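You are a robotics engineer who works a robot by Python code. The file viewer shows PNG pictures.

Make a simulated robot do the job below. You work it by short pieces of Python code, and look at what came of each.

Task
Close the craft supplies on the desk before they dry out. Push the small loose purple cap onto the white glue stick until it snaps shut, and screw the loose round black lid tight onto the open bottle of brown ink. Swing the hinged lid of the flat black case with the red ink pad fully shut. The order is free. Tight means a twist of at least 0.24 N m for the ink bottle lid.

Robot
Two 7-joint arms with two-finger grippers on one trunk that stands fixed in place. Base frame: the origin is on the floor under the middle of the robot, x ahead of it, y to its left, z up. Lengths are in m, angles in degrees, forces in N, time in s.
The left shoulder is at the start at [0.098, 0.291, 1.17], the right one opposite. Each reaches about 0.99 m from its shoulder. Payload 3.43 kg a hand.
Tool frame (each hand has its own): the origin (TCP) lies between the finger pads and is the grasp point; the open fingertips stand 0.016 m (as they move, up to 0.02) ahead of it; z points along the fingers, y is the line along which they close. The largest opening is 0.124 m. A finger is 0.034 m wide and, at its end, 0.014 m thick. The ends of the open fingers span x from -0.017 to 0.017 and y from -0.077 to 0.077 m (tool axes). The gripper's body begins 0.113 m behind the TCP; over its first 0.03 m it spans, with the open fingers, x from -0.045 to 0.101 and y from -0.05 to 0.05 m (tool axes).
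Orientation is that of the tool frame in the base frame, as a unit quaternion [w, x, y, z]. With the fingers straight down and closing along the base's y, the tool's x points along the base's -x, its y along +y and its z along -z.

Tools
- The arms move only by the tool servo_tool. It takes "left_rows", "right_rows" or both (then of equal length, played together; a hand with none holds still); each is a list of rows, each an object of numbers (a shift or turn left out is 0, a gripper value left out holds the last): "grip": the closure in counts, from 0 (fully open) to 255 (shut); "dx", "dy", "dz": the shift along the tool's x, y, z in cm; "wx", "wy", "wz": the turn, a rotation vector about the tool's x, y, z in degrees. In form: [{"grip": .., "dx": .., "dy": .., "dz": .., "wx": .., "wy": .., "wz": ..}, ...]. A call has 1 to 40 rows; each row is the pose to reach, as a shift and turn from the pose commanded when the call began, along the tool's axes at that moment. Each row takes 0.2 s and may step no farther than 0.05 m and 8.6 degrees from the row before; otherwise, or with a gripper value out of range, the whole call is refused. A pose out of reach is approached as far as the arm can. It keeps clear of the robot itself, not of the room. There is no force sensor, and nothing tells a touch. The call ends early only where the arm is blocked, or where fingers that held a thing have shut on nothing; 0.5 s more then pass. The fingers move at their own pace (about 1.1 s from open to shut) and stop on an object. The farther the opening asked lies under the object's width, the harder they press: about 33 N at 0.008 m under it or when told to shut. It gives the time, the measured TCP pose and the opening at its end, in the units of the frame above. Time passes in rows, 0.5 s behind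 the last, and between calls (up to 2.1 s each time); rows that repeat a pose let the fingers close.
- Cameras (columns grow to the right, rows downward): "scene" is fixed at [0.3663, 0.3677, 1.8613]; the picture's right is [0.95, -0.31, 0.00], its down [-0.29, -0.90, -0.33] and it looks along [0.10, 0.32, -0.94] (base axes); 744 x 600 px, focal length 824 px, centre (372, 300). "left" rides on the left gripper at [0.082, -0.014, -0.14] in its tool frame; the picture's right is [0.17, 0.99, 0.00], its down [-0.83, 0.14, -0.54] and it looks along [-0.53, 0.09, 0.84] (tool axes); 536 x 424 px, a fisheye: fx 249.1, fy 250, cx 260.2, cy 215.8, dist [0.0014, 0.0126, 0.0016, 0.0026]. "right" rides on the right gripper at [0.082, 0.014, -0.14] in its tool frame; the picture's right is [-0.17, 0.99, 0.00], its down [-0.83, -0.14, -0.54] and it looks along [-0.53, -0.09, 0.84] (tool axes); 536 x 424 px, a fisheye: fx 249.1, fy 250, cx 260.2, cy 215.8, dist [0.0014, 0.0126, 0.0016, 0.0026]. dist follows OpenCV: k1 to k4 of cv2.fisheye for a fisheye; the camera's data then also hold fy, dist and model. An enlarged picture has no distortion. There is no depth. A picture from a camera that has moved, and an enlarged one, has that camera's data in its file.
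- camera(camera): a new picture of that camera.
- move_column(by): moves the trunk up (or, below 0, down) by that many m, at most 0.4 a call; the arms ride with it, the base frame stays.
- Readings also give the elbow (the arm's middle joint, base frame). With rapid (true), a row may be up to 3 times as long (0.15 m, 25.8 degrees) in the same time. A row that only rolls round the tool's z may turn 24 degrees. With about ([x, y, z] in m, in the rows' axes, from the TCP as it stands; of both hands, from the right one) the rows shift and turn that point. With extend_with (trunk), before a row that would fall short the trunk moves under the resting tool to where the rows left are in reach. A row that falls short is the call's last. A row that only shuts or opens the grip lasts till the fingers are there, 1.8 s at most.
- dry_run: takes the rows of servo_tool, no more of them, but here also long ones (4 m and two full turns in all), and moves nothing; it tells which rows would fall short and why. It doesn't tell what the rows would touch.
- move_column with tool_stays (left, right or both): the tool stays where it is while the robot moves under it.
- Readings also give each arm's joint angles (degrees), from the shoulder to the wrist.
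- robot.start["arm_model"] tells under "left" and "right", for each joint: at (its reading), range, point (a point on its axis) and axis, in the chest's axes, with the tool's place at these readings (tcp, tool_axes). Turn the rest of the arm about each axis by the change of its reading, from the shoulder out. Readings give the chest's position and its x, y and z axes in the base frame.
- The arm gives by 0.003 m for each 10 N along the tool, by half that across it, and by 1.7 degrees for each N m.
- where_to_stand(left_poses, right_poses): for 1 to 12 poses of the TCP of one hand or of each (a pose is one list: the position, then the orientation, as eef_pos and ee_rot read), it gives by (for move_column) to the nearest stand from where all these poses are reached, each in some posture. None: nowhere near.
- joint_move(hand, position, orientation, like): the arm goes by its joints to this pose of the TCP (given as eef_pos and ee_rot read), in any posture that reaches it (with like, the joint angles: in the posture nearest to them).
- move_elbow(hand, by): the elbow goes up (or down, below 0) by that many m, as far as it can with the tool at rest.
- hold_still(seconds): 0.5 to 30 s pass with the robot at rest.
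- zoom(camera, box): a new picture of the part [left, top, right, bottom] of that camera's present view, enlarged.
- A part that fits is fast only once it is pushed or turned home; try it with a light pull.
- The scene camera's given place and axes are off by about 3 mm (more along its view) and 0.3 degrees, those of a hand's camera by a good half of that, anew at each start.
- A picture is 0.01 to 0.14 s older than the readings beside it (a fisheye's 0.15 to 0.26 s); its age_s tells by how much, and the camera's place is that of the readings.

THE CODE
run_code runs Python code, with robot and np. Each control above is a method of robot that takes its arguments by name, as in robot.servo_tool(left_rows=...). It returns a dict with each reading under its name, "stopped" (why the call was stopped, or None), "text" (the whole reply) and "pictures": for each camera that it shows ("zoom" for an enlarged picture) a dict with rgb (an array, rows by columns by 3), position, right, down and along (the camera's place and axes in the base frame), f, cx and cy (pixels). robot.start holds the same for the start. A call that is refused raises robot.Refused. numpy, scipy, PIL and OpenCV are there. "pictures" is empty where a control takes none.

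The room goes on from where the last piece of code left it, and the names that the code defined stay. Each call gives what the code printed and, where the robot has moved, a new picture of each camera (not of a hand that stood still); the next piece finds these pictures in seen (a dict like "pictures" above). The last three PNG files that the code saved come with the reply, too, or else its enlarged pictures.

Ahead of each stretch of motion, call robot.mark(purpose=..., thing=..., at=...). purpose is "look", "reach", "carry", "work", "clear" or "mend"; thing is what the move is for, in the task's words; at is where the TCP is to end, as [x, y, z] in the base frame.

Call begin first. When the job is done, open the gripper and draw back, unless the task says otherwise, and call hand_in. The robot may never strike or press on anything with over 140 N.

Request:
begin()

```text
The code runs in /workdir/runs/start0.
clock: 0.0
left_eef_pos: [0.4511, 0.5484, 1.1022]
left_ee_rot: [0.0, 0.0, 1.0, -0.001]
left_width: 0.1245
left_joint angles: [27.3, 130.9, 13.8, 105.5, -80.9, 39.8, 116.7]
left_elbow: [0.1613, 0.5787, 1.4228]
right_eef_pos: [0.5112, 0.0161, 1.0607]
right_ee_rot: [0.002, 0.001, 1.0, 0.002]
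right_width: 0.1239
right_joint angles: [169.6, -1.8, -112.0, 93.6, -62.7, 43.1, -172.5]
right_elbow: [0.3782, -0.2456, 1.4297]
trunk travel left (down, up): [-0.321, 0.27]
chest position: [0.0816, 0.0008, 1.182]
chest axes: [[0.8225, 0.0, -0.5688], [0.0, 1.0, 0.0], [0.5688, 0.0, 0.8225]]
at 0 s; pictures: scene, right, left
```

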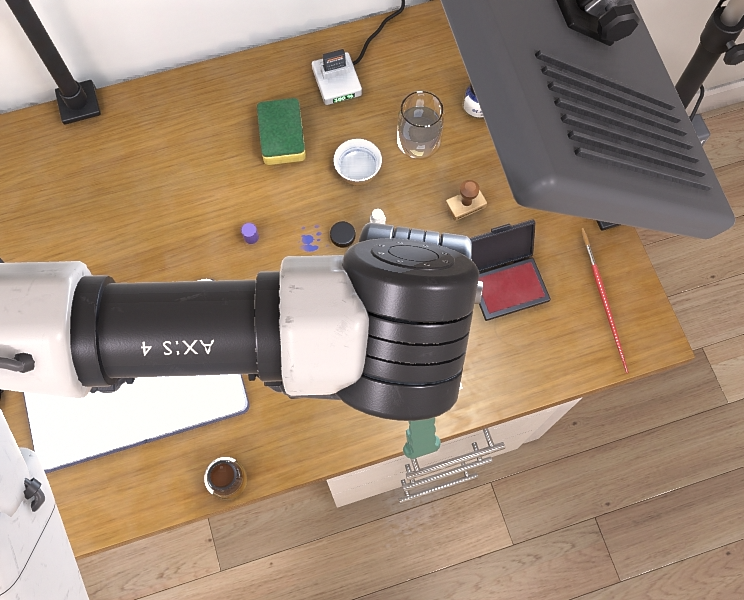

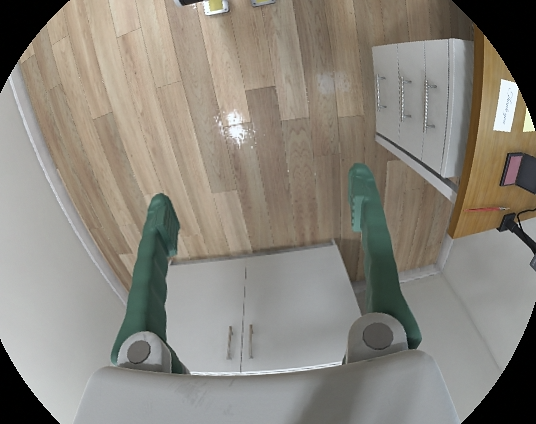

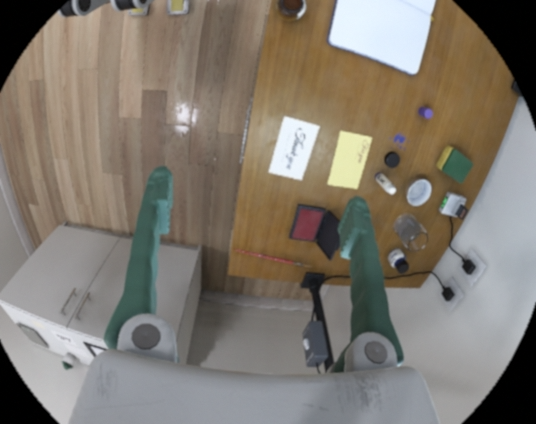

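```python
import numpy as np, cv2, json
from PIL import Image
s=robot.start
print(s.keys())
print(s['text'])
print(json.dumps(s['arm_model'],default=str))
for k,p in s['pictures'].items():
    print(k,{a:(b if a!='rgb' else b.shape) for a,b in p.items()})
z1=robot.zoom(camera='scene',box=[200,160,400,320])
z2=robot.zoom(camera='scene',box=[430,180,600,340])
z3=robot.zoom(camera='scene',box=[160,420,290,530])
for z in (z1,z2,z3):
    print({a:(b if a!='rgb' else b.shape) for a,b in z['pictures']['zoom'].items()})
```

```text
dict_keys(['stopped', 'text', 'clock', 'left_eef_pos', 'left_ee_rot', 'left_width', 'left_joint angles', 'left_elbow', 'right_eef_pos', 'right_ee_rot', 'right_width', 'right_joint angles', 'right_elbow', 'trunk travel left (down, up)', 'chest position', 'chest axes', 'pictures', 'arm_model'])
clock: 0.0
left_eef_pos: [0.4511, 0.5484, 1.1022]
left_ee_rot: [0.0, 0.0, 1.0, -0.001]
left_width: 0.1245
left_joint angles: [27.3, 130.9, 13.8, 105.5, -80.9, 39.8, 116.7]
left_elbow: [0.1613, 0.5787, 1.4228]
right_eef_pos: [0.5112, 0.0161, 1.0607]
right_ee_rot: [0.002, 0.001, 1.0, 0.002]
right_width: 0.1239
right_joint angles: [169.6, -1.8, -112.0, 93.6, -62.7, 43.1, -172.5]
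right_elbow: [0.3782, -0.2456, 1.4297]
trunk travel left (down, up): [-0.321, 0.27]
chest position: [0.0816, 0.0008, 1.182]
chest axes: [[0.8225, 0.0, -0.5688], [0.0, 1.0, 0.0], [0.5688, 0.0, 0.8225]]
{"left": {"at": [27.31, 130.89, 13.77, 105.53, -80.88, 39.79, 116.65], "range": [[-66.0, 170.0], [-23.0, 147.0], [-147.0, 147.0], [2.0, 144.0], [-84.0, 84.0], [-115.0, 115.0], [-172.0, 172.0]], "point": [[0.02, 0.2161, 0.0], [0.02, 0.291, 0.0], [-0.0147, 0.3782, 0.0671], [-0.0705, 0.5769, 0.2433], [0.1557, 0.502, 0.384], [0.2098, 0.5479, 0.3464], [0.2411, 0.5479, 0.3012]], "axis": [[0.0, -1.0, 0.0], [0.8885, 0.0, 0.4588], [0.3004, -0.756, -0.5816], [0.5483, 0.6358, -0.5432], [0.0805, -0.6867, -0.7225], [-0.7349, 0.4488, -0.5084], [-0.569, 0.0, 0.8224]], "slides": [false, false, false, false, false, false, false], "tcp": [0.3492, 0.5479, 0.145], "tool_axes": [[-0.8224, 0.0002, -0.569], [0.0002, 1.0, 0.0002], [0.569, 0.0, -0.8224]]}, "right": {"at": [169.6, -1.84, -112.03, 93.64, -62.75, 43.15, -172.46], "range": [[-66.0, 170.0], [-23.0, 147.0], [-147.0, 147.0], [2.0, 144.0], [-84.0, 84.0], [-115.0, 115.0], [-172.0, 172.0]], "point": [[0.02, -0.216, 0.0], [0.02, -0.291, 0.0], [0.0408, -0.2873, 0.1135], [0.1011, -0.2489, 0.3752], [0.2043, 0.0077, 0.3627], [0.2824, 0.0148, 0.3457], [0.3138, 0.015, 0.3006]], "axis": [[0.0, -1.0, 0.0], [0.9836, 0.0, -0.1806], [0.1805, 0.0321, 0.9831], [-0.9139, 0.3749, 0.1556], [0.2032, 0.0909, 0.9749], [-0.1062, 0.9919, -0.0703], [0.5712, 0.0029, -0.8208]], "slides": [false, false, false, false, false, false, false], "tcp": [0.4223, 0.0156, 0.1446], "tool_axes": [[-0.8208, 0.004, -0.5712], [0.0016, 1.0, 0.0047], [0.5712, 0.0029, -0.8208]]}}
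scene {'position': array([0.3663, 0.3677, 1.8613]), 'right': array([ 0.9522, -0.3056,  0.    ]), 'down': array([-0.2882, -0.8981, -0.3323]), 'along': array([ 0.1015,  0.3164, -0.9432]), 'f': 824.2, 'cx': 372.0, 'cy': 300.0, 'age_s': 0.105, 'rgb': (600, 744, 3)}
right {'position': array([0.4283, 0.0299, 1.1996]), 'right': array([0.1696, 0.9855, 0.0041]), 'down': array([ 0.8285, -0.1449,  0.5409]), 'along': array([ 0.5337, -0.0883, -0.8411]), 'f': 249.1, 'cx': 260.2, 'cy': 215.8, 'fy': 250.0, 'dist': array([0.0014, 0.0126, 0.0016, 0.0026]), 'model': 'fisheye', 'age_s': 0.192, 'rgb': (424, 536, 3)}
left {'position': array([0.3685, 0.536 , 1.2415]), 'right': array([-1.656e-01,  9.862e-01, -1.000e-04]), 'down': array([0.8307, 0.1395, 0.5389]), 'along': array([ 0.5315,  0.0892, -0.8424]), 'f': 249.1, 'cx': 260.2, 'cy': 215.8, 'fy': 250.0, 'dist': array([0.0014, 0.0126, 0.0016, 0.0026]), 'model': 'fisheye', 'age_s': 0.238, 'rgb': (424, 536, 3)}
{'position': array([0.3663, 0.3677, 1.8613]), 'right': array([ 0.9522, -0.3056,  0.    ]), 'down': array([-0.2882, -0.8981, -0.3323]), 'along': array([ 0.1015,  0.3164, -0.9432]), 'f': 3066.2, 'cx': 639.8, 'cy': 523.2, 'age_s': 0.105, 'rgb': (600, 744, 3)}
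{'position': array([0.3663, 0.3677, 1.8613]), 'right': array([ 0.9522, -0.3056,  0.    ]), 'down': array([-0.2882, -0.8981, -0.3323]), 'along': array([ 0.1015,  0.3164, -0.9432]), 'f': 3090.9, 'cx': -164.2, 'cy': 450.0, 'age_s': 0.105, 'rgb': (600, 744, 3)}
{'position': array([0.3663, 0.3677, 1.8613]), 'right': array([ 0.9522, -0.3056,  0.    ]), 'down': array([-0.2882, -0.8981, -0.3323]), 'along': array([ 0.1015,  0.3164, -0.9432]), 'f': 4495.9, 'cx': 1173.8, 'cy': -654.5, 'age_s': 0.105, 'rgb': (600, 744, 3)}
at 0 s; pictures: 002_zoom.png, 003_zoom.png, 004_zoom.png
```

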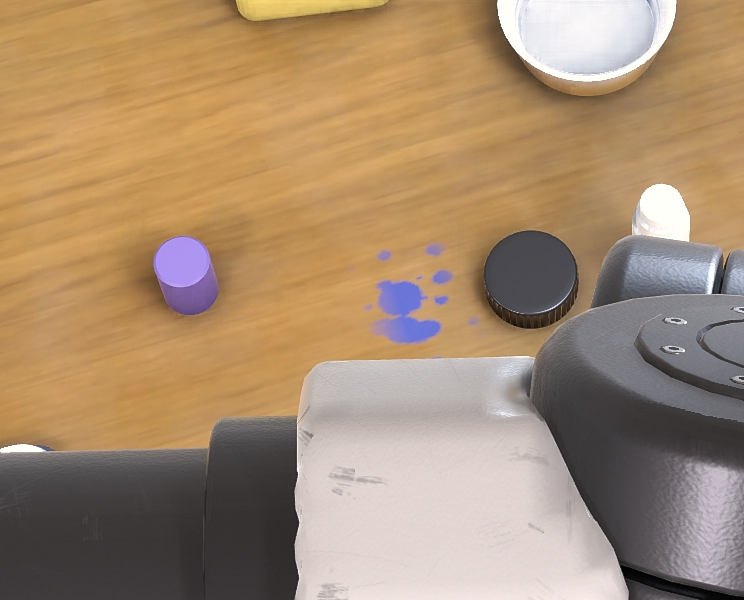

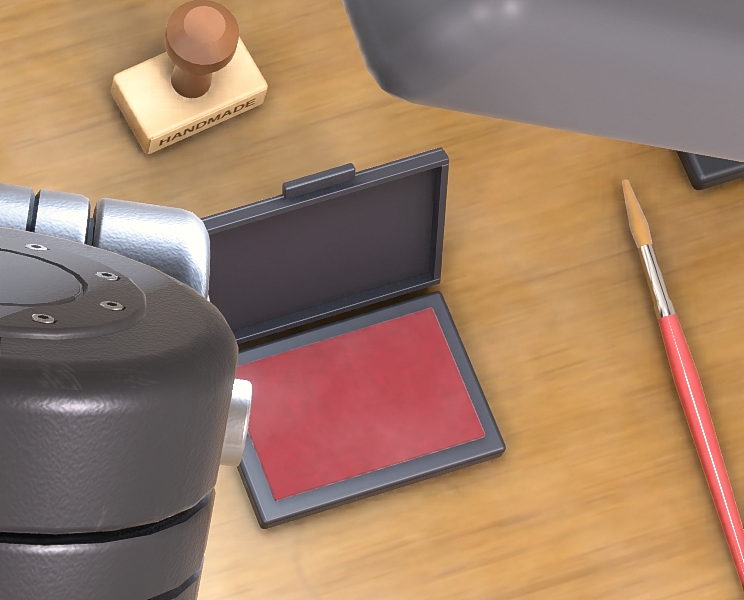

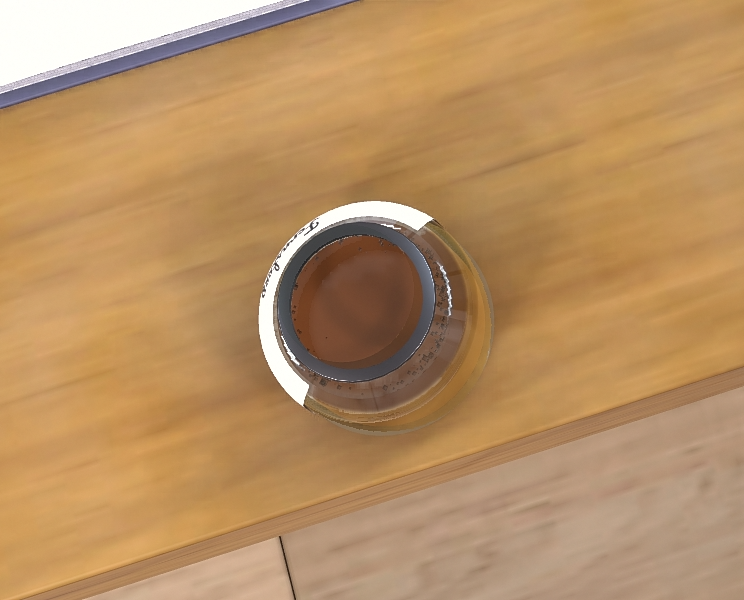

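```python
zl1=robot.zoom(camera='left',box=[360,130,440,210])
zl2=robot.zoom(camera='left',box=[270,185,360,275])
zl3=robot.zoom(camera='left',box=[255,0,335,60])
for z in (zl1,zl2,zl3):
    print({a:(b if a!='rgb' else b.shape) for a,b in z['pictures']['zoom'].items()})
```

```text
{'position': array([0.3685, 0.536 , 1.2415]), 'right': array([-1.656e-01,  9.862e-01, -1.000e-04]), 'down': array([0.8307, 0.1395, 0.5389]), 'along': array([ 0.5315,  0.0892, -0.8424]), 'f': 1082.2, 'cx': -458.3, 'cy': 517.3, 'age_s': 0.238, 'rgb': (536, 536, 3)}
{'position': array([0.3685, 0.536 , 1.2415]), 'right': array([-1.656e-01,  9.862e-01, -1.000e-04]), 'down': array([0.8307, 0.1395, 0.5389]), 'along': array([ 0.5315,  0.0892, -0.8424]), 'f': 1365.1, 'cx': -53.8, 'cy': 182.8, 'age_s': 0.238, 'rgb': (536, 536, 3)}
{'position': array([0.3685, 0.536 , 1.2415]), 'right': array([-1.656e-01,  9.862e-01, -1.000e-04]), 'down': array([0.8307, 0.1395, 0.5389]), 'along': array([ 0.5315,  0.0892, -0.8424]), 'f': 1112.0, 'cx': 51.5, 'cy': 1332.4, 'age_s': 0.238, 'rgb': (536, 536, 3)}
at 0 s; pictures: 005_zoom.png, 006_zoom.png, 007_zoom.png
```

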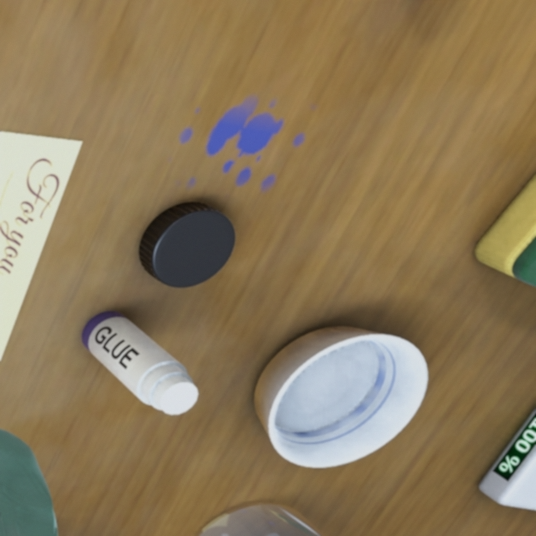

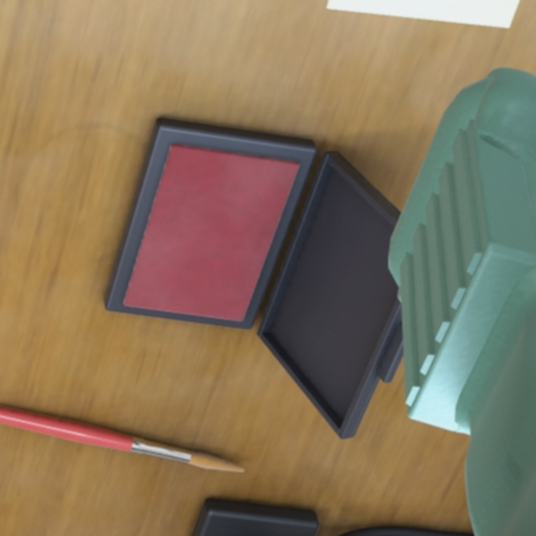

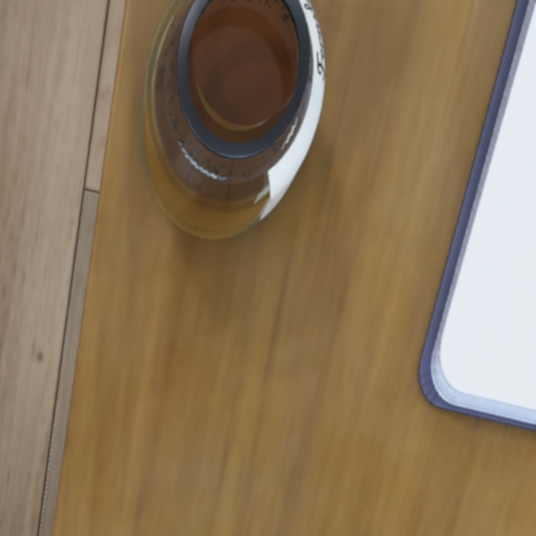

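```python
from scipy.spatial.transform import Rotation as Rot
from scipy.optimize import least_squares
def P(z): 
    return z['pictures']['zoom'] if 'pictures' in z else z
def axes(p):
    R=np.array([p['right'],p['down'],p['along']],float).T
    u,_,vt=np.linalg.svd(R); return u@vt
def ray(p,u,v):
    p=P(p)
    if p.get('model')=='fisheye':
        K=np.array([[p['f'],0,p['cx']],[0,p['fy'],p['cy']],[0,0,1]])
        x=(u-p['cx'])/p['f'];y=(v-p['cy'])/p['fy'];td=np.hypot(x,y);k=p['dist'];t=td
        for i in range(20):
            t=t-(t*(1+k[0]*t**2+k[1]*t**4+k[2]*t**6+k[3]*t**8)-td)/(1+3*k[0]*t**2+5*k[1]*t**4+7*k[2]*t**6+9*k[3]*t**8)
        d=np.array([np.sin(t)*x/max(td,1e-9),np.sin(t)*y/max(td,1e-9),np.cos(t)])
    else:
        d=np.array([(u-p['cx'])/p['f'],(v-p['cy'])/p.get('fy',p['f']),1])
    d=axes(p)@d
    return np.array(p['position'],float),d/np.linalg.norm(d)
def proj(p,X):
    p=P(p);X=np.atleast_2d(X)
    c=(X-p['position'])@axes(p)
    if p.get('model')=='fisheye':
        r=np.hypot(c[:,0],c[:,1]);t=np.arctan2(r,c[:,2]);k=p['dist']
        td=t*(1+k[0]*t**2+k[1]*t**4+k[2]*t**6+k[3]*t**8)
        return np.c_[p['cx']+p['f']*td*c[:,0]/r,p['cy']+p['fy']*td*c[:,1]/r]
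    return np.c_[p['cx']+p['f']*c[:,0]/c[:,2],p['cy']+p.get('fy',p['f'])*c[:,1]/c[:,2]]
def onz(p,u,v,z):
    o,d=ray(p,u,v);return o+d*(z-o[2])/d[2]
def tri(*obs):
    A=np.zeros((3,3));b=np.zeros(3);rs=[]
    for p,u,v in obs:
        o,d=ray(p,u,v);M=np.eye(3)-np.outer(d,d);A+=M;b+=M@o;rs.append((o,M))
    X=np.linalg.solve(A,b)
    return X.round(4),[round(float(np.linalg.norm(M@(X-o))),4) for o,M in rs]
np.set_printoptions(precision=4,suppress=True,linewidth=160)
S=s['pictures']['scene'];L=s['pictures']['left'];Rr=s['pictures']['right']
print('spot',tri((z1,384,256),(zl1,298.5,139)))
print('spot',tri((z1,435,249),(zl1,268,182)))
print('spot',tri((z1,442,276),(zl1,243,176)))
print('lid top',tri((z1,531,272),(zl1,194,248)))
print('glue top',tri((z1,660,204),(zl1,180,398)))
print('pad',tri((z2,485,436),(zl2,124,305)))
print('pad',tri((z2,274,499),(zl2,171,144)))
print('pad',tri((z2,433,307),(zl2,244,320)))
print('lid corner',tri((z2,446,160),(zl2,342,436)))
print('cap',tri((S,249,229.5),(L,427,113)))
print('bottle',tri((z3,357,301),(zl3,245,65)))
zl4=robot.zoom(camera='left',box=[400,88,450,138])
zs4=robot.zoom(camera='scene',box=[320,180,420,260])
zs5=robot.zoom(camera='scene',box=[400,0,744,280])
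```

```text
spot (array([0.4237, 0.8658, 0.7765]), [0.0014, 0.0014])
spot (array([0.4429, 0.8631, 0.7756]), [0.0009, 0.0009])
spot (array([0.4422, 0.8512, 0.7758]), [0.001, 0.001])
lid top (array([0.4733, 0.8378, 0.7872]), [0.0002, 0.0002])
glue top (array([0.5203, 0.8254, 0.8426]), [0.0006, 0.0006])
pad (array([0.7193, 0.6704, 0.7639]), [0.0039, 0.0039])
pad (array([0.6338, 0.6695, 0.7674]), [0.0032, 0.0032])
pad (array([0.7194, 0.7251, 0.7637]), [0.0037, 0.0037])
lid corner (array([0.7246, 0.7566, 0.8272]), [0.003, 0.003])
cap (array([0.3498, 0.8887, 0.7756]), [0.0024, 0.0024])
bottle (array([0.2193, 0.5686, 0.7477]), [0.0023, 0.0023])
at 0 s; pictures: 008_zoom.png, 009_zoom.png, 010_zoom.png
```

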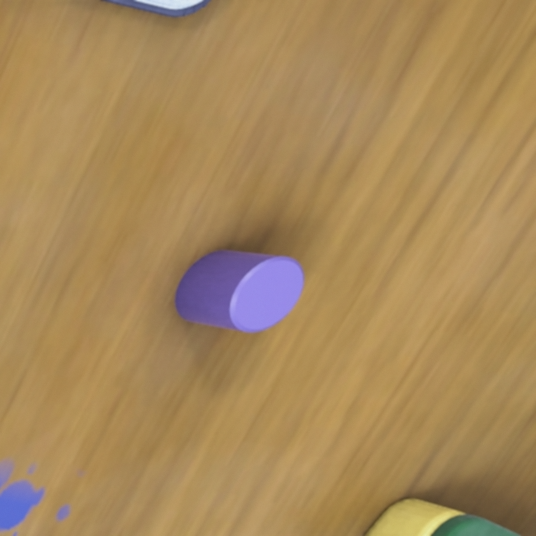

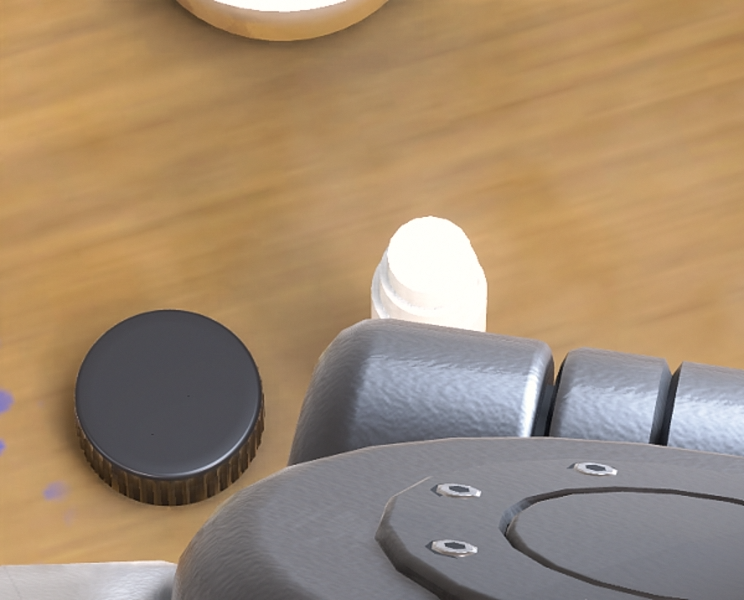

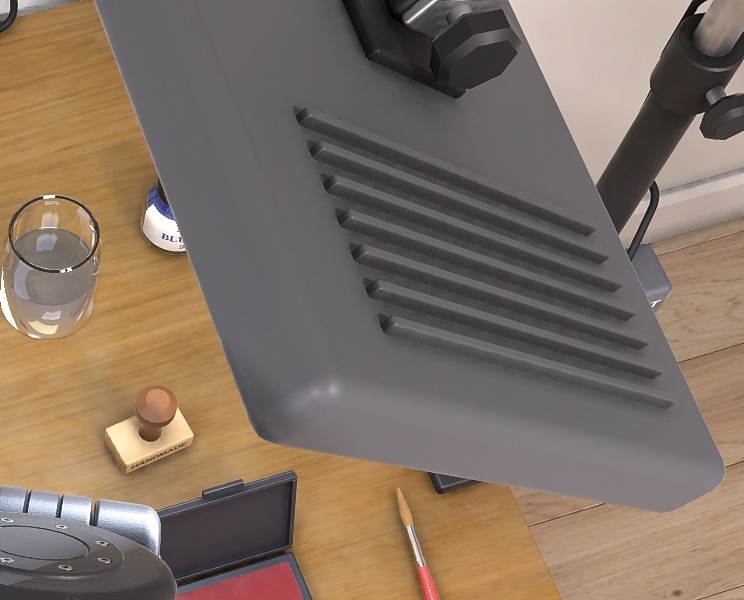

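```python
zr1=robot.zoom(camera='right',box=[476,140,536,220])
zr2=robot.zoom(camera='right',box=[470,70,536,140])
zl5=robot.zoom(camera='left',box=[255,100,385,200])
```

```text
at 0 s; pictures: 011_zoom.png, 012_zoom.png, 013_zoom.png
```

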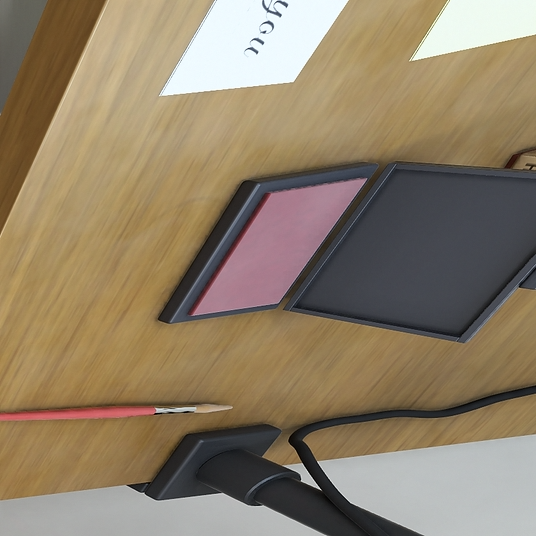

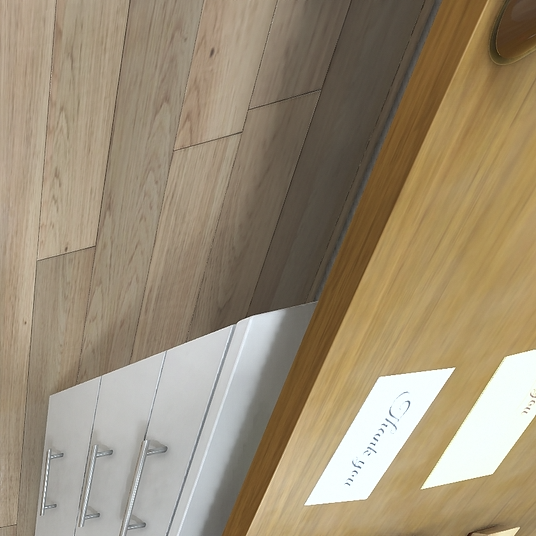

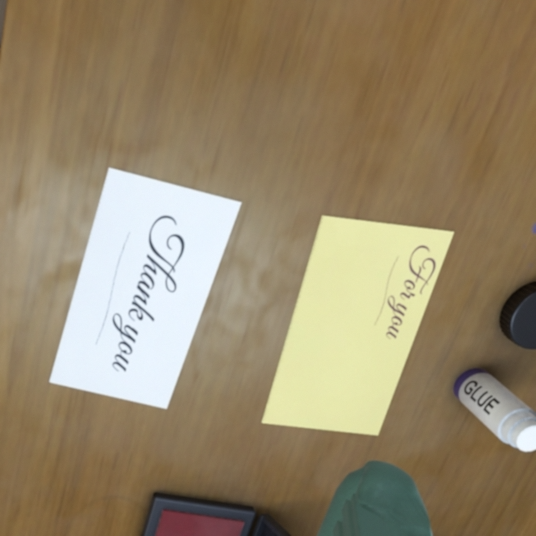

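```python
print(tri((zr2,379,377),(zl5,109,168)))
print(tri((zr2,455,367),(zl5,242,202)))
print(tri((zr1,160,96),(zl5,50,382)))
print(tri((zr1,295,82),(zl5,167,408)))
print(tri((zr1,410,61),(zl5,262,422)))
print('pad L-R')
print(tri((zr1,196,314),(zl2,124,305)),tri((zr1,196,314),(z2,485,436)))
print(tri((zr1,272,193),(zl2,171,144)),tri((zr1,272,193),(z2,274,499)))
print(tri((zr1,279,302),(zl2,244,320)),tri((zr1,279,302),(z2,433,307)))
print('lid',tri((zr1,463,342),(zl2,342,436)),tri((zr1,463,342),(z2,446,160)))
print('brush tip',tri((zr1,233,407),(zl2,244,470)),tri((zr1,233,407),(z2,625,180)))
print('cap',tri((zl4,268,294),(z1,182,261)))
for z in (0.74,0.75,0.76,0.77):
    print(z,onz(zl1,298.5,139,z),onz(z1,384,256,z))
for z in (1.3,1.4,1.5,1.6):
    print(z,[onz(S,u,v,z) for u,v in [(520,205),(730,235),(442,0)]])
```

```text
(array([0.4442, 0.5974, 0.7433]), [0.0011, 0.0011])
(array([0.449 , 0.6726, 0.744 ]), [0.0011, 0.0011])
(array([0.5703, 0.5889, 0.7437]), [0.0003, 0.0003])
(array([0.5749, 0.6634, 0.7454]), [0.0001, 0.0001])
(array([0.5743, 0.7244, 0.7451]), [0.0, 0.0])
pad L-R
(array([0.7238, 0.676 , 0.7584]), [0.0001, 0.0001]) (array([0.719 , 0.666 , 0.7652]), [0.0002, 0.0002])
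(array([0.6402, 0.6759, 0.757 ]), [0.0002, 0.0002]) (array([0.6362, 0.6672, 0.763 ]), [0.0013, 0.0013])
(array([0.7253, 0.7322, 0.7558]), [0.0001, 0.0001]) (array([0.7206, 0.7216, 0.7626]), [0.0004, 0.0004])
lid (array([0.7325, 0.7647, 0.8186]), [0.0006, 0.0006]) (array([0.7275, 0.7545, 0.8242]), [0.0012, 0.0012])
brush tip (array([0.8188, 0.7601, 0.7523]), [0.0005, 0.0005]) (array([0.8128, 0.7496, 0.759 ]), [0.0006, 0.0006])
cap (array([0.3502, 0.88  , 0.7938]), [0.0026, 0.0026])
0.74 [0.4295 0.8912 0.74  ] [0.4242 0.883  0.74  ]
0.75 [0.4282 0.8841 0.75  ] [0.4237 0.8784 0.75  ]
0.76 [0.427 0.877 0.76 ] [0.4232 0.8738 0.76  ]
0.77 [0.4258 0.8699 0.77  ] [0.4226 0.8692 0.77  ]
1.3 [array([0.5559, 0.5941, 1.3   ]), array([0.6955, 0.5235, 1.3   ]), array([0.5624, 0.7891, 1.3   ])]
1.4 [array([0.5222, 0.5538, 1.4   ]), array([0.6369, 0.4957, 1.4   ]), array([0.5275, 0.714 , 1.4   ])]
1.5 [array([0.4884, 0.5135, 1.5   ]), array([0.5782, 0.468 , 1.5   ]), array([0.4925, 0.639 , 1.5   ])]
1.6 [array([0.4546, 0.4731, 1.6   ]), array([0.5196, 0.4402, 1.6   ]), array([0.4576, 0.5639, 1.6   ])]
at 0 s; pictures: none, as the robot has not moved
```

```python
def q_of(R):
    q=Rot.from_matrix(R).as_quat();return [float(q[3]),float(q[0]),float(q[1]),float(q[2])]
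def R_of(q): return Rot.from_quat([q[1],q[2],q[3],q[0]]).as_matrix()
def Rz(a): return Rot.from_euler('z',a,degrees=True).as_matrix()
def Ry(a): return Rot.from_euler('y',a,degrees=True).as_matrix()
def Rx(a): return Rot.from_euler('x',a,degrees=True).as_matrix()
DOWN=np.diag([-1.,1,-1])
def down(yaw): return Rz(yaw)@DOWN
def side(az,pitch,camup=True):
    z=np.array([np.cos(np.radians(az))*np.cos(np.radians(pitch)),np.sin(np.radians(az))*np.cos(np.radians(pitch)),-np.sin(np.radians(pitch))])
    up=np.array([0,0,1.]);x=up-z*(up@z);x/=np.linalg.norm(x)
    if not camup:x=-x
    return np.c_[x,np.cross(z,x),z]
def pose(p,R): return [float(a) for a in p]+q_of(R)
for z in (0.745,0.79,0.80,0.81): print(z,onz(z3,357,301,z),onz(zl3,245,65,z),onz(z3,378,319,z))
B=np.array([0.232,0.565,0.772])
for az in (70,90,105,120,135):
    for pitch in (0,15,30,45):
        r=robot.where_to_stand(right_poses=[pose(B,side(az,pitch))])
        print(az,pitch,r['text'][:200].replace('\n',' | '))
```

```text
0.745 [0.2202 0.567  0.745 ] [0.2171 0.5707 0.745 ] [0.224  0.5613 0.745 ]
0.79 [0.2261 0.559  0.79  ] [0.2308 0.5675 0.79  ] [0.2297 0.5535 0.79  ]
0.8 [0.2274 0.5572 0.8   ] [0.2339 0.5668 0.8   ] [0.231  0.5517 0.8   ]
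0.81 [0.2287 0.5554 0.81  ] [0.2369 0.5661 0.81  ] [0.2323 0.55   0.81  ]
70 0 by: None
70 15 by: None
70 30 by: None
70 45 by: None
90 0 by: None
90 15 by: None
90 30 by: None
90 45 by: None
105 0 by: None
105 15 by: None
105 30 by: None
105 45 by: None
120 0 by: None
120 15 by: None
120 30 by: None
120 45 by: None
135 0 by: None
135 15 by: None
135 30 by: None
135 45 by: None
at 0 s; pictures: scene
```

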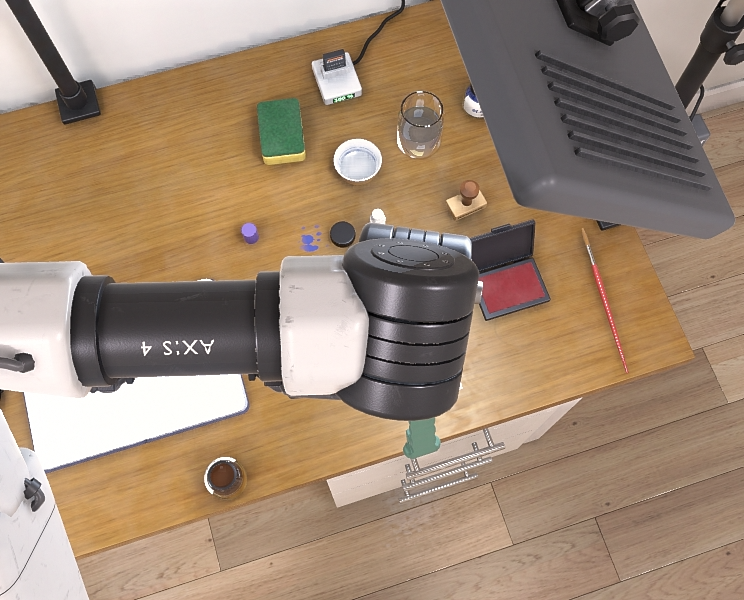

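```python
import time
t0=time.time()
print('edge',[onz(S,u,v,0.745) for u,v in [(80,553),(400,445),(693,354)]], [onz(L,u,v,0.745) for u,v in [(267,10),(229,274)]])
for cu in (True,False):
  for x in (0.232,0.30,0.38):
    for y in (0.40,0.48,0.53,0.565):
        out=[]
        for az,pitch in ((80,10),(95,10),(85,25),(100,25)):
            r=robot.where_to_stand(right_poses=[pose([x,y,0.775],side(az,pitch,cu))])
            out.append(r.get('by'))
        print(cu,x,y,out,round(time.time()-t0))
```

```text
edge [array([0.0199, 0.5268, 0.745 ]), array([0.459 , 0.5327, 0.745 ]), array([0.8909, 0.528 , 0.745 ])] [array([0.2424, 0.5274, 0.745 ]), array([0.8906, 0.5332, 0.745 ])]
True 0.232 0.4 [0.0, 0.0, None, 0.0] 0
True 0.232 0.48 [None, None, None, None] 0
True 0.232 0.53 [None, None, None, None] 1
True 0.232 0.565 [None, None, None, None] 1
True 0.3 0.4 [0.0, -0.1, 0.0, 0.0] 1
True 0.3 0.48 [None, None, None, None] 1
True 0.3 0.53 [None, None, None, None] 1
True 0.3 0.565 [None, None, None, None] 1
True 0.38 0.4 [-0.1, -0.1, 0.0, -0.1] 2
True 0.38 0.48 [None, None, None, None] 2
True 0.38 0.53 [None, None, None, None] 2
True 0.38 0.565 [None, None, None, None] 2
False 0.232 0.4 [0.0, 0.0, 0.1, 0.1] 2
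False 0.232 0.48 [None, None, None, None] 2
False 0.232 0.53 [None, None, None, None] 3
False 0.232 0.565 [None, None, None, None] 3
False 0.3 0.4 [0.0, -0.1, 0.1, -0.1] 3
False 0.3 0.48 [None, None, None, None] 3
False 0.3 0.53 [None, None, None, None] 3
False 0.3 0.565 [None, None, None, None] 3
False 0.38 0.4 [-0.1, -0.1, -0.1, -0.1] 4
False 0.38 0.48 [None, None, None, None] 4
False 0.38 0.53 [None, None, None, None] 4
False 0.38 0.565 [None, None, None, None] 4
at 0 s; pictures: scene
```

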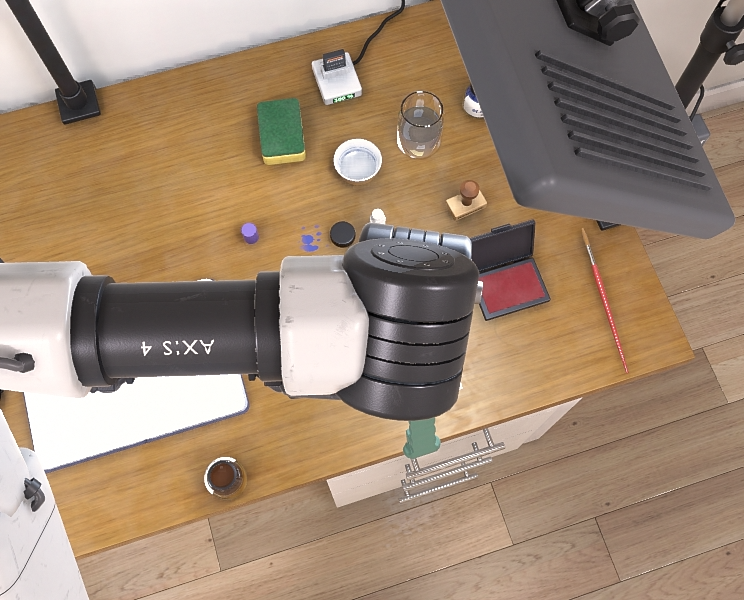

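```python
for n,a,b in [('FL',(159,126),(259,183)),('FR',(107,308),(170,322)),('BR',(251,327),(279,306)),('BL',(315,148),(378,164)),('lidBL',(328,153),(393,162)),('lidBR',(259,334),(284,309)),('lidTR',(341,437),(462,342))]:
    print(n,tri((zl2,*a),(zr1,*b)))
off=np.array([0.005,0.007,0])
print('tab',[onz(z2,u,v,0.823)+off for u,v in [(284,184),(354,165),(445,149),(448,162)]])
print('stamp knob',[onz(z2,203,35,z)+off for z in (0.785,0.80)],'block',[onz(z2,u,v,0.76)+off for u,v in [(112,76),(147,137),(267,84),(235,30)]])
print('glass rim',[onz(S,421,109,z)+off for z in (0.83,0.85)],onz(S,418,139,0.745)+off)
print('pole',onz(L,313,279,0.755),[ (z,proj(S,[0.86,0.76,z])[0]) for z in (0.75,1.0,1.1,1.2)])
AM=s['arm_model']
state={'r':s}
def fk(h,q,r=None,full=False):
    r=r or state['r'];m=AM[h];R=np.eye(3);t=np.zeros(3);pts=[]
    for i in range(7):
        a=np.array(m['axis'][i]);a/=np.linalg.norm(a);p=np.array(m['point'][i])
        pts.append(R@p+t)
        Ri=Rot.from_rotvec(a*np.radians(q[i]-m['at'][i])).as_matrix()
        t=R@(p-Ri@p)+t;R=R@Ri
    C=np.array(r['chest axes']).T;c=np.array(r['chest position'])
    T=np.array(m['tool_axes']).T
    p=C@(R@np.array(m['tcp'])+t)+c;Rt=C@R@T
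    if full:return p,Rt,[C@x+c for x in pts]
    return p,Rt
print(fk('left',s['left_joint angles'],full=True))
print(fk('right',s['right_joint angles']))
```

```text
FL (array([0.6343, 0.6699, 0.7529]), [0.0003, 0.0003])
FR (array([0.7318, 0.6707, 0.7518]), [0.0, 0.0])
BR (array([0.73  , 0.7372, 0.754 ]), [0.0001, 0.0001])
BL (array([0.634 , 0.7368, 0.7531]), [0.0001, 0.0001])
lidBL (array([0.6336, 0.7418, 0.7556]), [0.0006, 0.0006])
lidBR (array([0.733 , 0.7418, 0.7543]), [0.0, 0.0])
lidTR (array([0.7327, 0.7643, 0.8187]), [0.0004, 0.0004])
tab [array([0.6715, 0.7713, 0.823 ]), array([0.6987, 0.7706, 0.823 ]), array([0.733 , 0.7664, 0.823 ]), array([0.7321, 0.7612, 0.823 ])]
stamp knob [array([0.6747, 0.8546, 0.785 ]), array([0.6705, 0.8479, 0.8   ])] block [array([0.6414, 0.8598, 0.76  ]), array([0.6456, 0.8307, 0.76  ]), array([0.6984, 0.8379, 0.76  ]), array([0.6946, 0.864 , 0.76  ])]
glass rim [array([0.6391, 0.9776, 0.83  ]), array([0.6339, 0.9659, 0.85  ])] [0.6394 0.9781 0.745 ]
pole [0.8633 0.7738 0.755 ] [(0.75, array([608.1419, 215.4933])), (1.0, array([664.576, 125.9  ])), (1.1, array([695.501 ,  76.8041])), (1.2, array([733.7366,  16.1023]))]
(array([0.4514, 0.5487, 1.1028]), array([[-1.0001, -0.0009,  0.0005],
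       [-0.0009,  1.    ,  0.    ],
       [-0.0005,  0.0001, -1.0001]]), [array([0.098 , 0.2169, 1.1706]), array([0.098 , 0.2918, 1.1706]), array([0.1077, 0.379 , 1.2456]), array([0.1621, 0.5776, 1.4223]), array([0.4281, 0.5028, 1.4095]), array([0.4513, 0.5487, 1.3478]), array([0.4513, 0.5487, 1.2928])])
(array([0.5116, 0.0168, 1.0611]), array([[-1.    ,  0.0033,  0.004 ],
       [ 0.0033,  1.    ,  0.005 ],
       [-0.004 ,  0.005 , -1.    ]]))
at 0 s; pictures: none, as the robot has not moved
```

```python
from scipy.spatial.transform import Slerp
from scipy.interpolate import CubicSpline
cmd={'left':[np.array([0.4511,0.5482,1.1022]),DOWN.copy()],'right':[np.array(s['right_eef_pos']),R_of(s['right_ee_rot'])]}
def rows_of(h,poses,grips=None):
    p0,R0=cmd[h];rows=[]
    for i,(p,R) in enumerate(poses):
        d=R0.T@(np.array(p)-p0)*100;w=Rot.from_matrix(R0.T@R).as_rotvec(degrees=True)
        row=dict(dx=float(d[0]),dy=float(d[1]),dz=float(d[2]),wx=float(w[0]),wy=float(w[1]),wz=float(w[2]))
        if grips is not None and grips[i] is not None: row['grip']=float(grips[i])
        rows.append(row)
    return rows
def bez(ctrl,t):
    c=np.array(ctrl,float)
    while len(c)>1:c=c[:-1]*(1-t)+c[1:]*t
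    return c[0]
def ease(n,a=0.3):
    t=(np.arange(n)+0.5)/n
    v=np.minimum(1,np.minimum(t/a,(1-t)/a));v=np.sin(v*np.pi/2)
    return np.cumsum(v)/v.sum()
def path(h,ctrl,R1=None,step=0.04,astep=7.5,rspan=(0,1),nmin=3,start=None):
    p0,R0=start or cmd[h];R1=R0 if R1 is None else R1
    C=[p0]+[np.array(c,float) for c in ctrl]
    ts=np.linspace(0,1,400);pts=np.array([bez(C,t) for t in ts])
    sl=np.r_[0,np.cumsum(np.linalg.norm(np.diff(pts,axis=0),axis=1))];sl=sl/sl[-1] if sl[-1]>1e-9 else ts
    w=Rot.from_matrix(R1@R0.T).as_rotvec()
    for n in range(nmin,200):
        out=[]
        for u in ease(n):
            p=bez(C,np.interp(u,sl,ts));f=np.clip((u-rspan[0])/(rspan[1]-rspan[0]),0,1)
            out.append((p,Rot.from_rotvec(w*f).as_matrix()@R0))
        al=[(p0,R0)]+out
        if max(np.linalg.norm(a[0]-b[0]) for a,b in zip(al,al[1:]))<=step and max(np.degrees(Rot.from_matrix(a[1].T@b[1]).magnitude()) for a,b in zip(al,al[1:]))<=astep:break
    return out
log=[]
def report(r,hs=('left',)):
    state['r']=r
    if r['stopped']:print('STOPPED',r['stopped'],'\n',r['text'])
    for h in hs:
        p=np.array(r[h+'_eef_pos']);R=R_of(r[h+'_ee_rot'])
        print(h,'t',r['clock'],'pos',p,'err mm',((p-cmd[h][0])*1000).round(1),'rot err',Rot.from_matrix(R@cmd[h][1].T).as_rotvec(degrees=True).round(2),'w',r[h+'_width'],'q',r[h+'_joint angles'],'elbow',r[h+'_elbow'],'chest',r['chest position'])
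        log.append((h,r['clock'],p,R,cmd[h][0].copy(),cmd[h][1].copy()))
def go(h,poses,grips=None):
    if grips is not None and np.isscalar(grips):grips=[grips]*len(poses)
    r=robot.servo_tool(**{h+'_rows':rows_of(h,poses,grips)})
    cmd[h]=[np.array(poses[-1][0],float),poses[-1][1].copy()]
    report(r,(h,));return r
def dry(h,poses):
    r=robot.dry_run(**{h+'_rows':rows_of(h,poses)});print(r['text']);return r
def tilted(yaw,az,tilt):
    ax=np.array([np.sin(np.radians(az)),-np.cos(np.radians(az)),0])
    return Rot.from_rotvec(ax*np.radians(tilt)).as_matrix()@down(yaw)
for az,tl in ((0,0),(30,12),(30,18),(20,22),(0,25),(40,22)):
    R=tilted(0,az,tl);print(az,tl,R[:,2])
    ps=path('left',[[0.60,0.72,1.0],[0.675,0.795,0.95],[0.675,0.795,0.875]],R)
    ps+=[(np.array(p),R) for p in ([0.675,0.795,0.83],[0.675,0.75,0.83],[0.675,0.71,0.81],[0.675,0.69,0.775])]
    print(len(ps));dry('left',ps)
```

```text
0 0 [ 0.  0. -1.]
18
left hand would fall short: row 11, 12, 13, 14, 15 (row 11: the arm is stretched; short by 0.005 m and 0.0 degrees; another posture of the arm reaches the last pose; with extend_with the robot looks for a place from which the rows are in reach)
30 12 [ 0.1801  0.104  -0.9781]
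18
every row is in reach
30 18 [ 0.2676  0.1545 -0.9511]
18
every row is in reach
20 22 [ 0.352   0.1281 -0.9272]
18
every row is in reach
0 25 [ 0.4226  0.     -0.9063]
18
every row is in reach
40 22 [ 0.287   0.2408 -0.9272]
18
every row is in reach
at 0 s; pictures: scene
```

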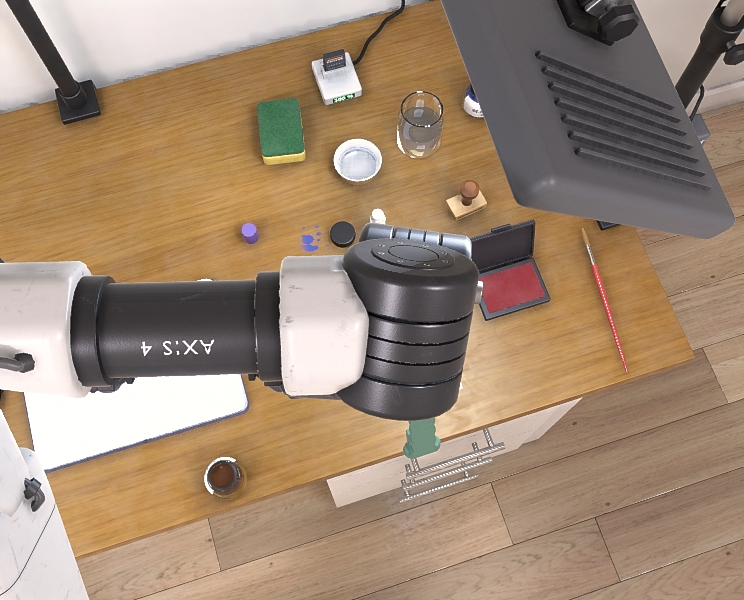

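```python
def zoom(cam,box): return robot.zoom(camera=cam,box=[float(b) for b in box])['pictures']['zoom']
def zoom_at(cam,X,half,pic=None):
    pic=pic or robot.camera(camera=cam)['pictures'][cam]
    u,v=proj(pic,X)[0];H,W=pic['rgb'].shape[:2]
    return zoom(cam,[max(0,int(u-half)),max(0,int(v-half)),min(W,int(u+half)),min(H,int(v+half))])
v0={'glue':zoom_at('left',[0.528,0.84,0.785],22,L),'lid':zoom_at('left',[0.483,0.856,0.755],20,L)}
Rp=tilted(0,20,18)
robot.mark(purpose='reach',thing='hinged lid of the ink pad case',at=[0.678,0.792,0.875])
ps=path('left',[[0.50,0.60,0.95],[0.678,0.792,0.95],[0.678,0.792,0.875]],Rp,step=0.045)
n=len(ps);print(n)
r=go('left',ps,[min(255,255*(i+1)/8) for i in range(n)])
print(r['text'])
```

```text
12
left t 2.9 pos [0.677  0.7907 0.8754] err mm [-1.  -1.3  0.4] rot err [-0.11  0.1   0.34] w 0.0 q [-33.2, 130.5, 17.2, 44.3, -33.3, 39.3, 106.6] elbow [0.347, 0.5783, 1.2392] chest [0.0812, 0.0008, 1.1825]
clock: 2.9
left_eef_pos: [0.677, 0.7907, 0.8754]
left_ee_rot: [0.146, -0.003, 0.988, 0.053]
left_width: 0.0
left_joint angles: [-33.2, 130.5, 17.2, 44.3, -33.3, 39.3, 106.6]
left_elbow: [0.347, 0.5783, 1.2392]
right_eef_pos: [0.5109, 0.016, 1.061]
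right_ee_rot: [0.002, 0.001, 1.0, 0.002]
right_width: 0.1239
right_joint angles: [169.5, -1.8, -112.0, 93.7, -62.7, 43.1, -172.4]
right_elbow: [0.3749, -0.2504, 1.4318]
left joints allow a turn about the tool's z of: [360.0, -100.0]
trunk travel left (down, up): [-0.321, 0.27]
chest position: [0.0812, 0.0008, 1.1825]
chest axes: [[0.8229, -0.0001, -0.5681], [0.0001, 1.0, 0.0], [0.5681, 0.0, 0.8229]]
at 3 s; pictures: scene, left, 139_zoom.png, 140_zoom.png
```

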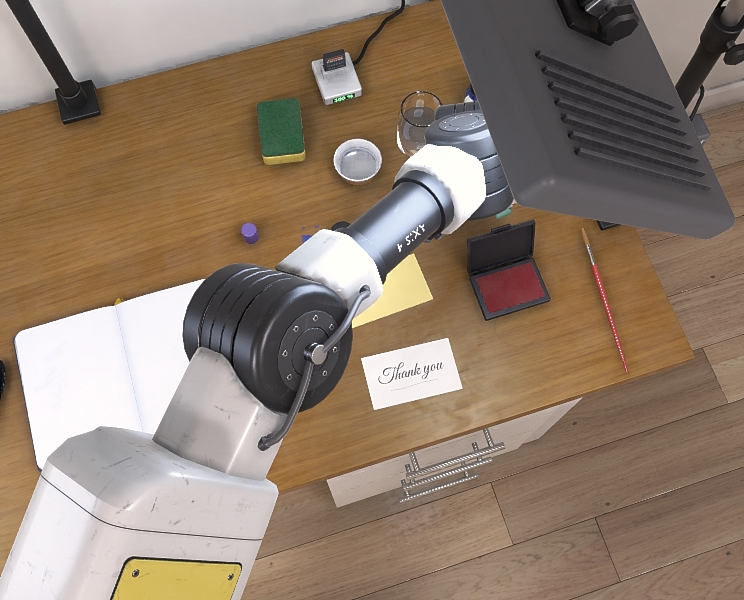

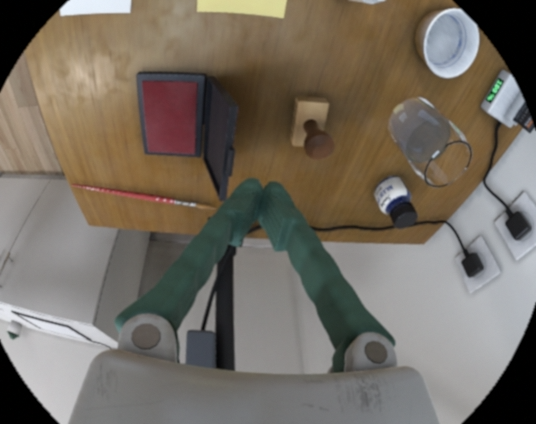

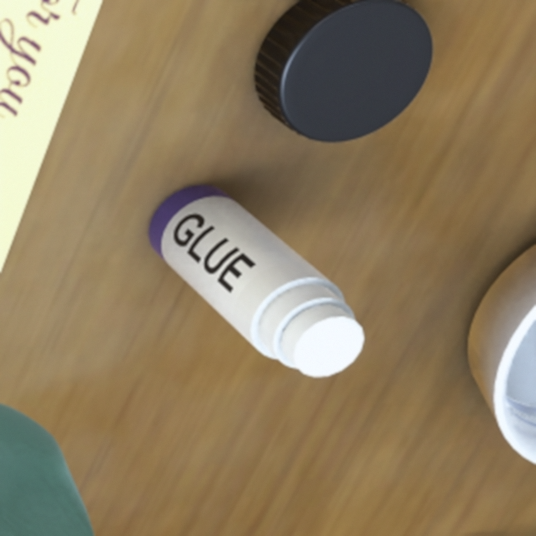

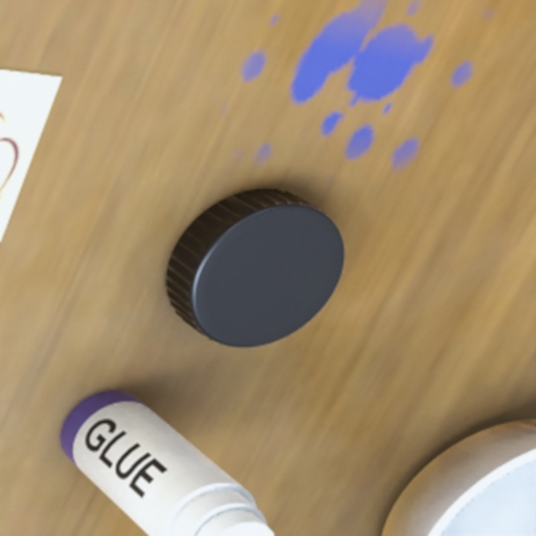

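```python
L1=robot.camera(camera='left')['pictures']['left'];S1=seen['scene']
a1=zoom('left',[125,60,275,210])
a2=zoom('left',[215,165,305,255])
a3=zoom('scene',[345,235,560,420])
print(proj(a1,[[0.6402,0.6759,0.757],[0.7238,0.676,0.7584],[0.7253,0.7322,0.7558],[0.7327,0.7643,0.8187],[0.633,0.7643,0.8187]]))
p=np.array(r['left_eef_pos']);R=R_of(r['left_ee_rot'])
print(proj(a2,[p,p+R@[0,0,0.02],p+R@[0.017,0,0.02],p+R@[0.017,0,0],p+R@[0.017,0,-0.02],p+R@[0.008,0.014,0.02],p+R@[0.008,-0.014,0.02]]))
```

```text
[[ 75.5445  94.6242]
 [135.8977 353.0763]
 [293.341  370.3631]
 [366.8425 508.2187]
 [387.4595 219.4822]]
[[252.2048 259.1875]
 [254.0103 176.1324]
 [277.049   49.4146]
 [277.6643 123.4694]
 [278.4313 215.7736]
 [377.9719 135.4668]
 [149.5351 100.5544]]
at 3 s; pictures: 144_zoom.png, 145_zoom.png, 146_zoom.png
```

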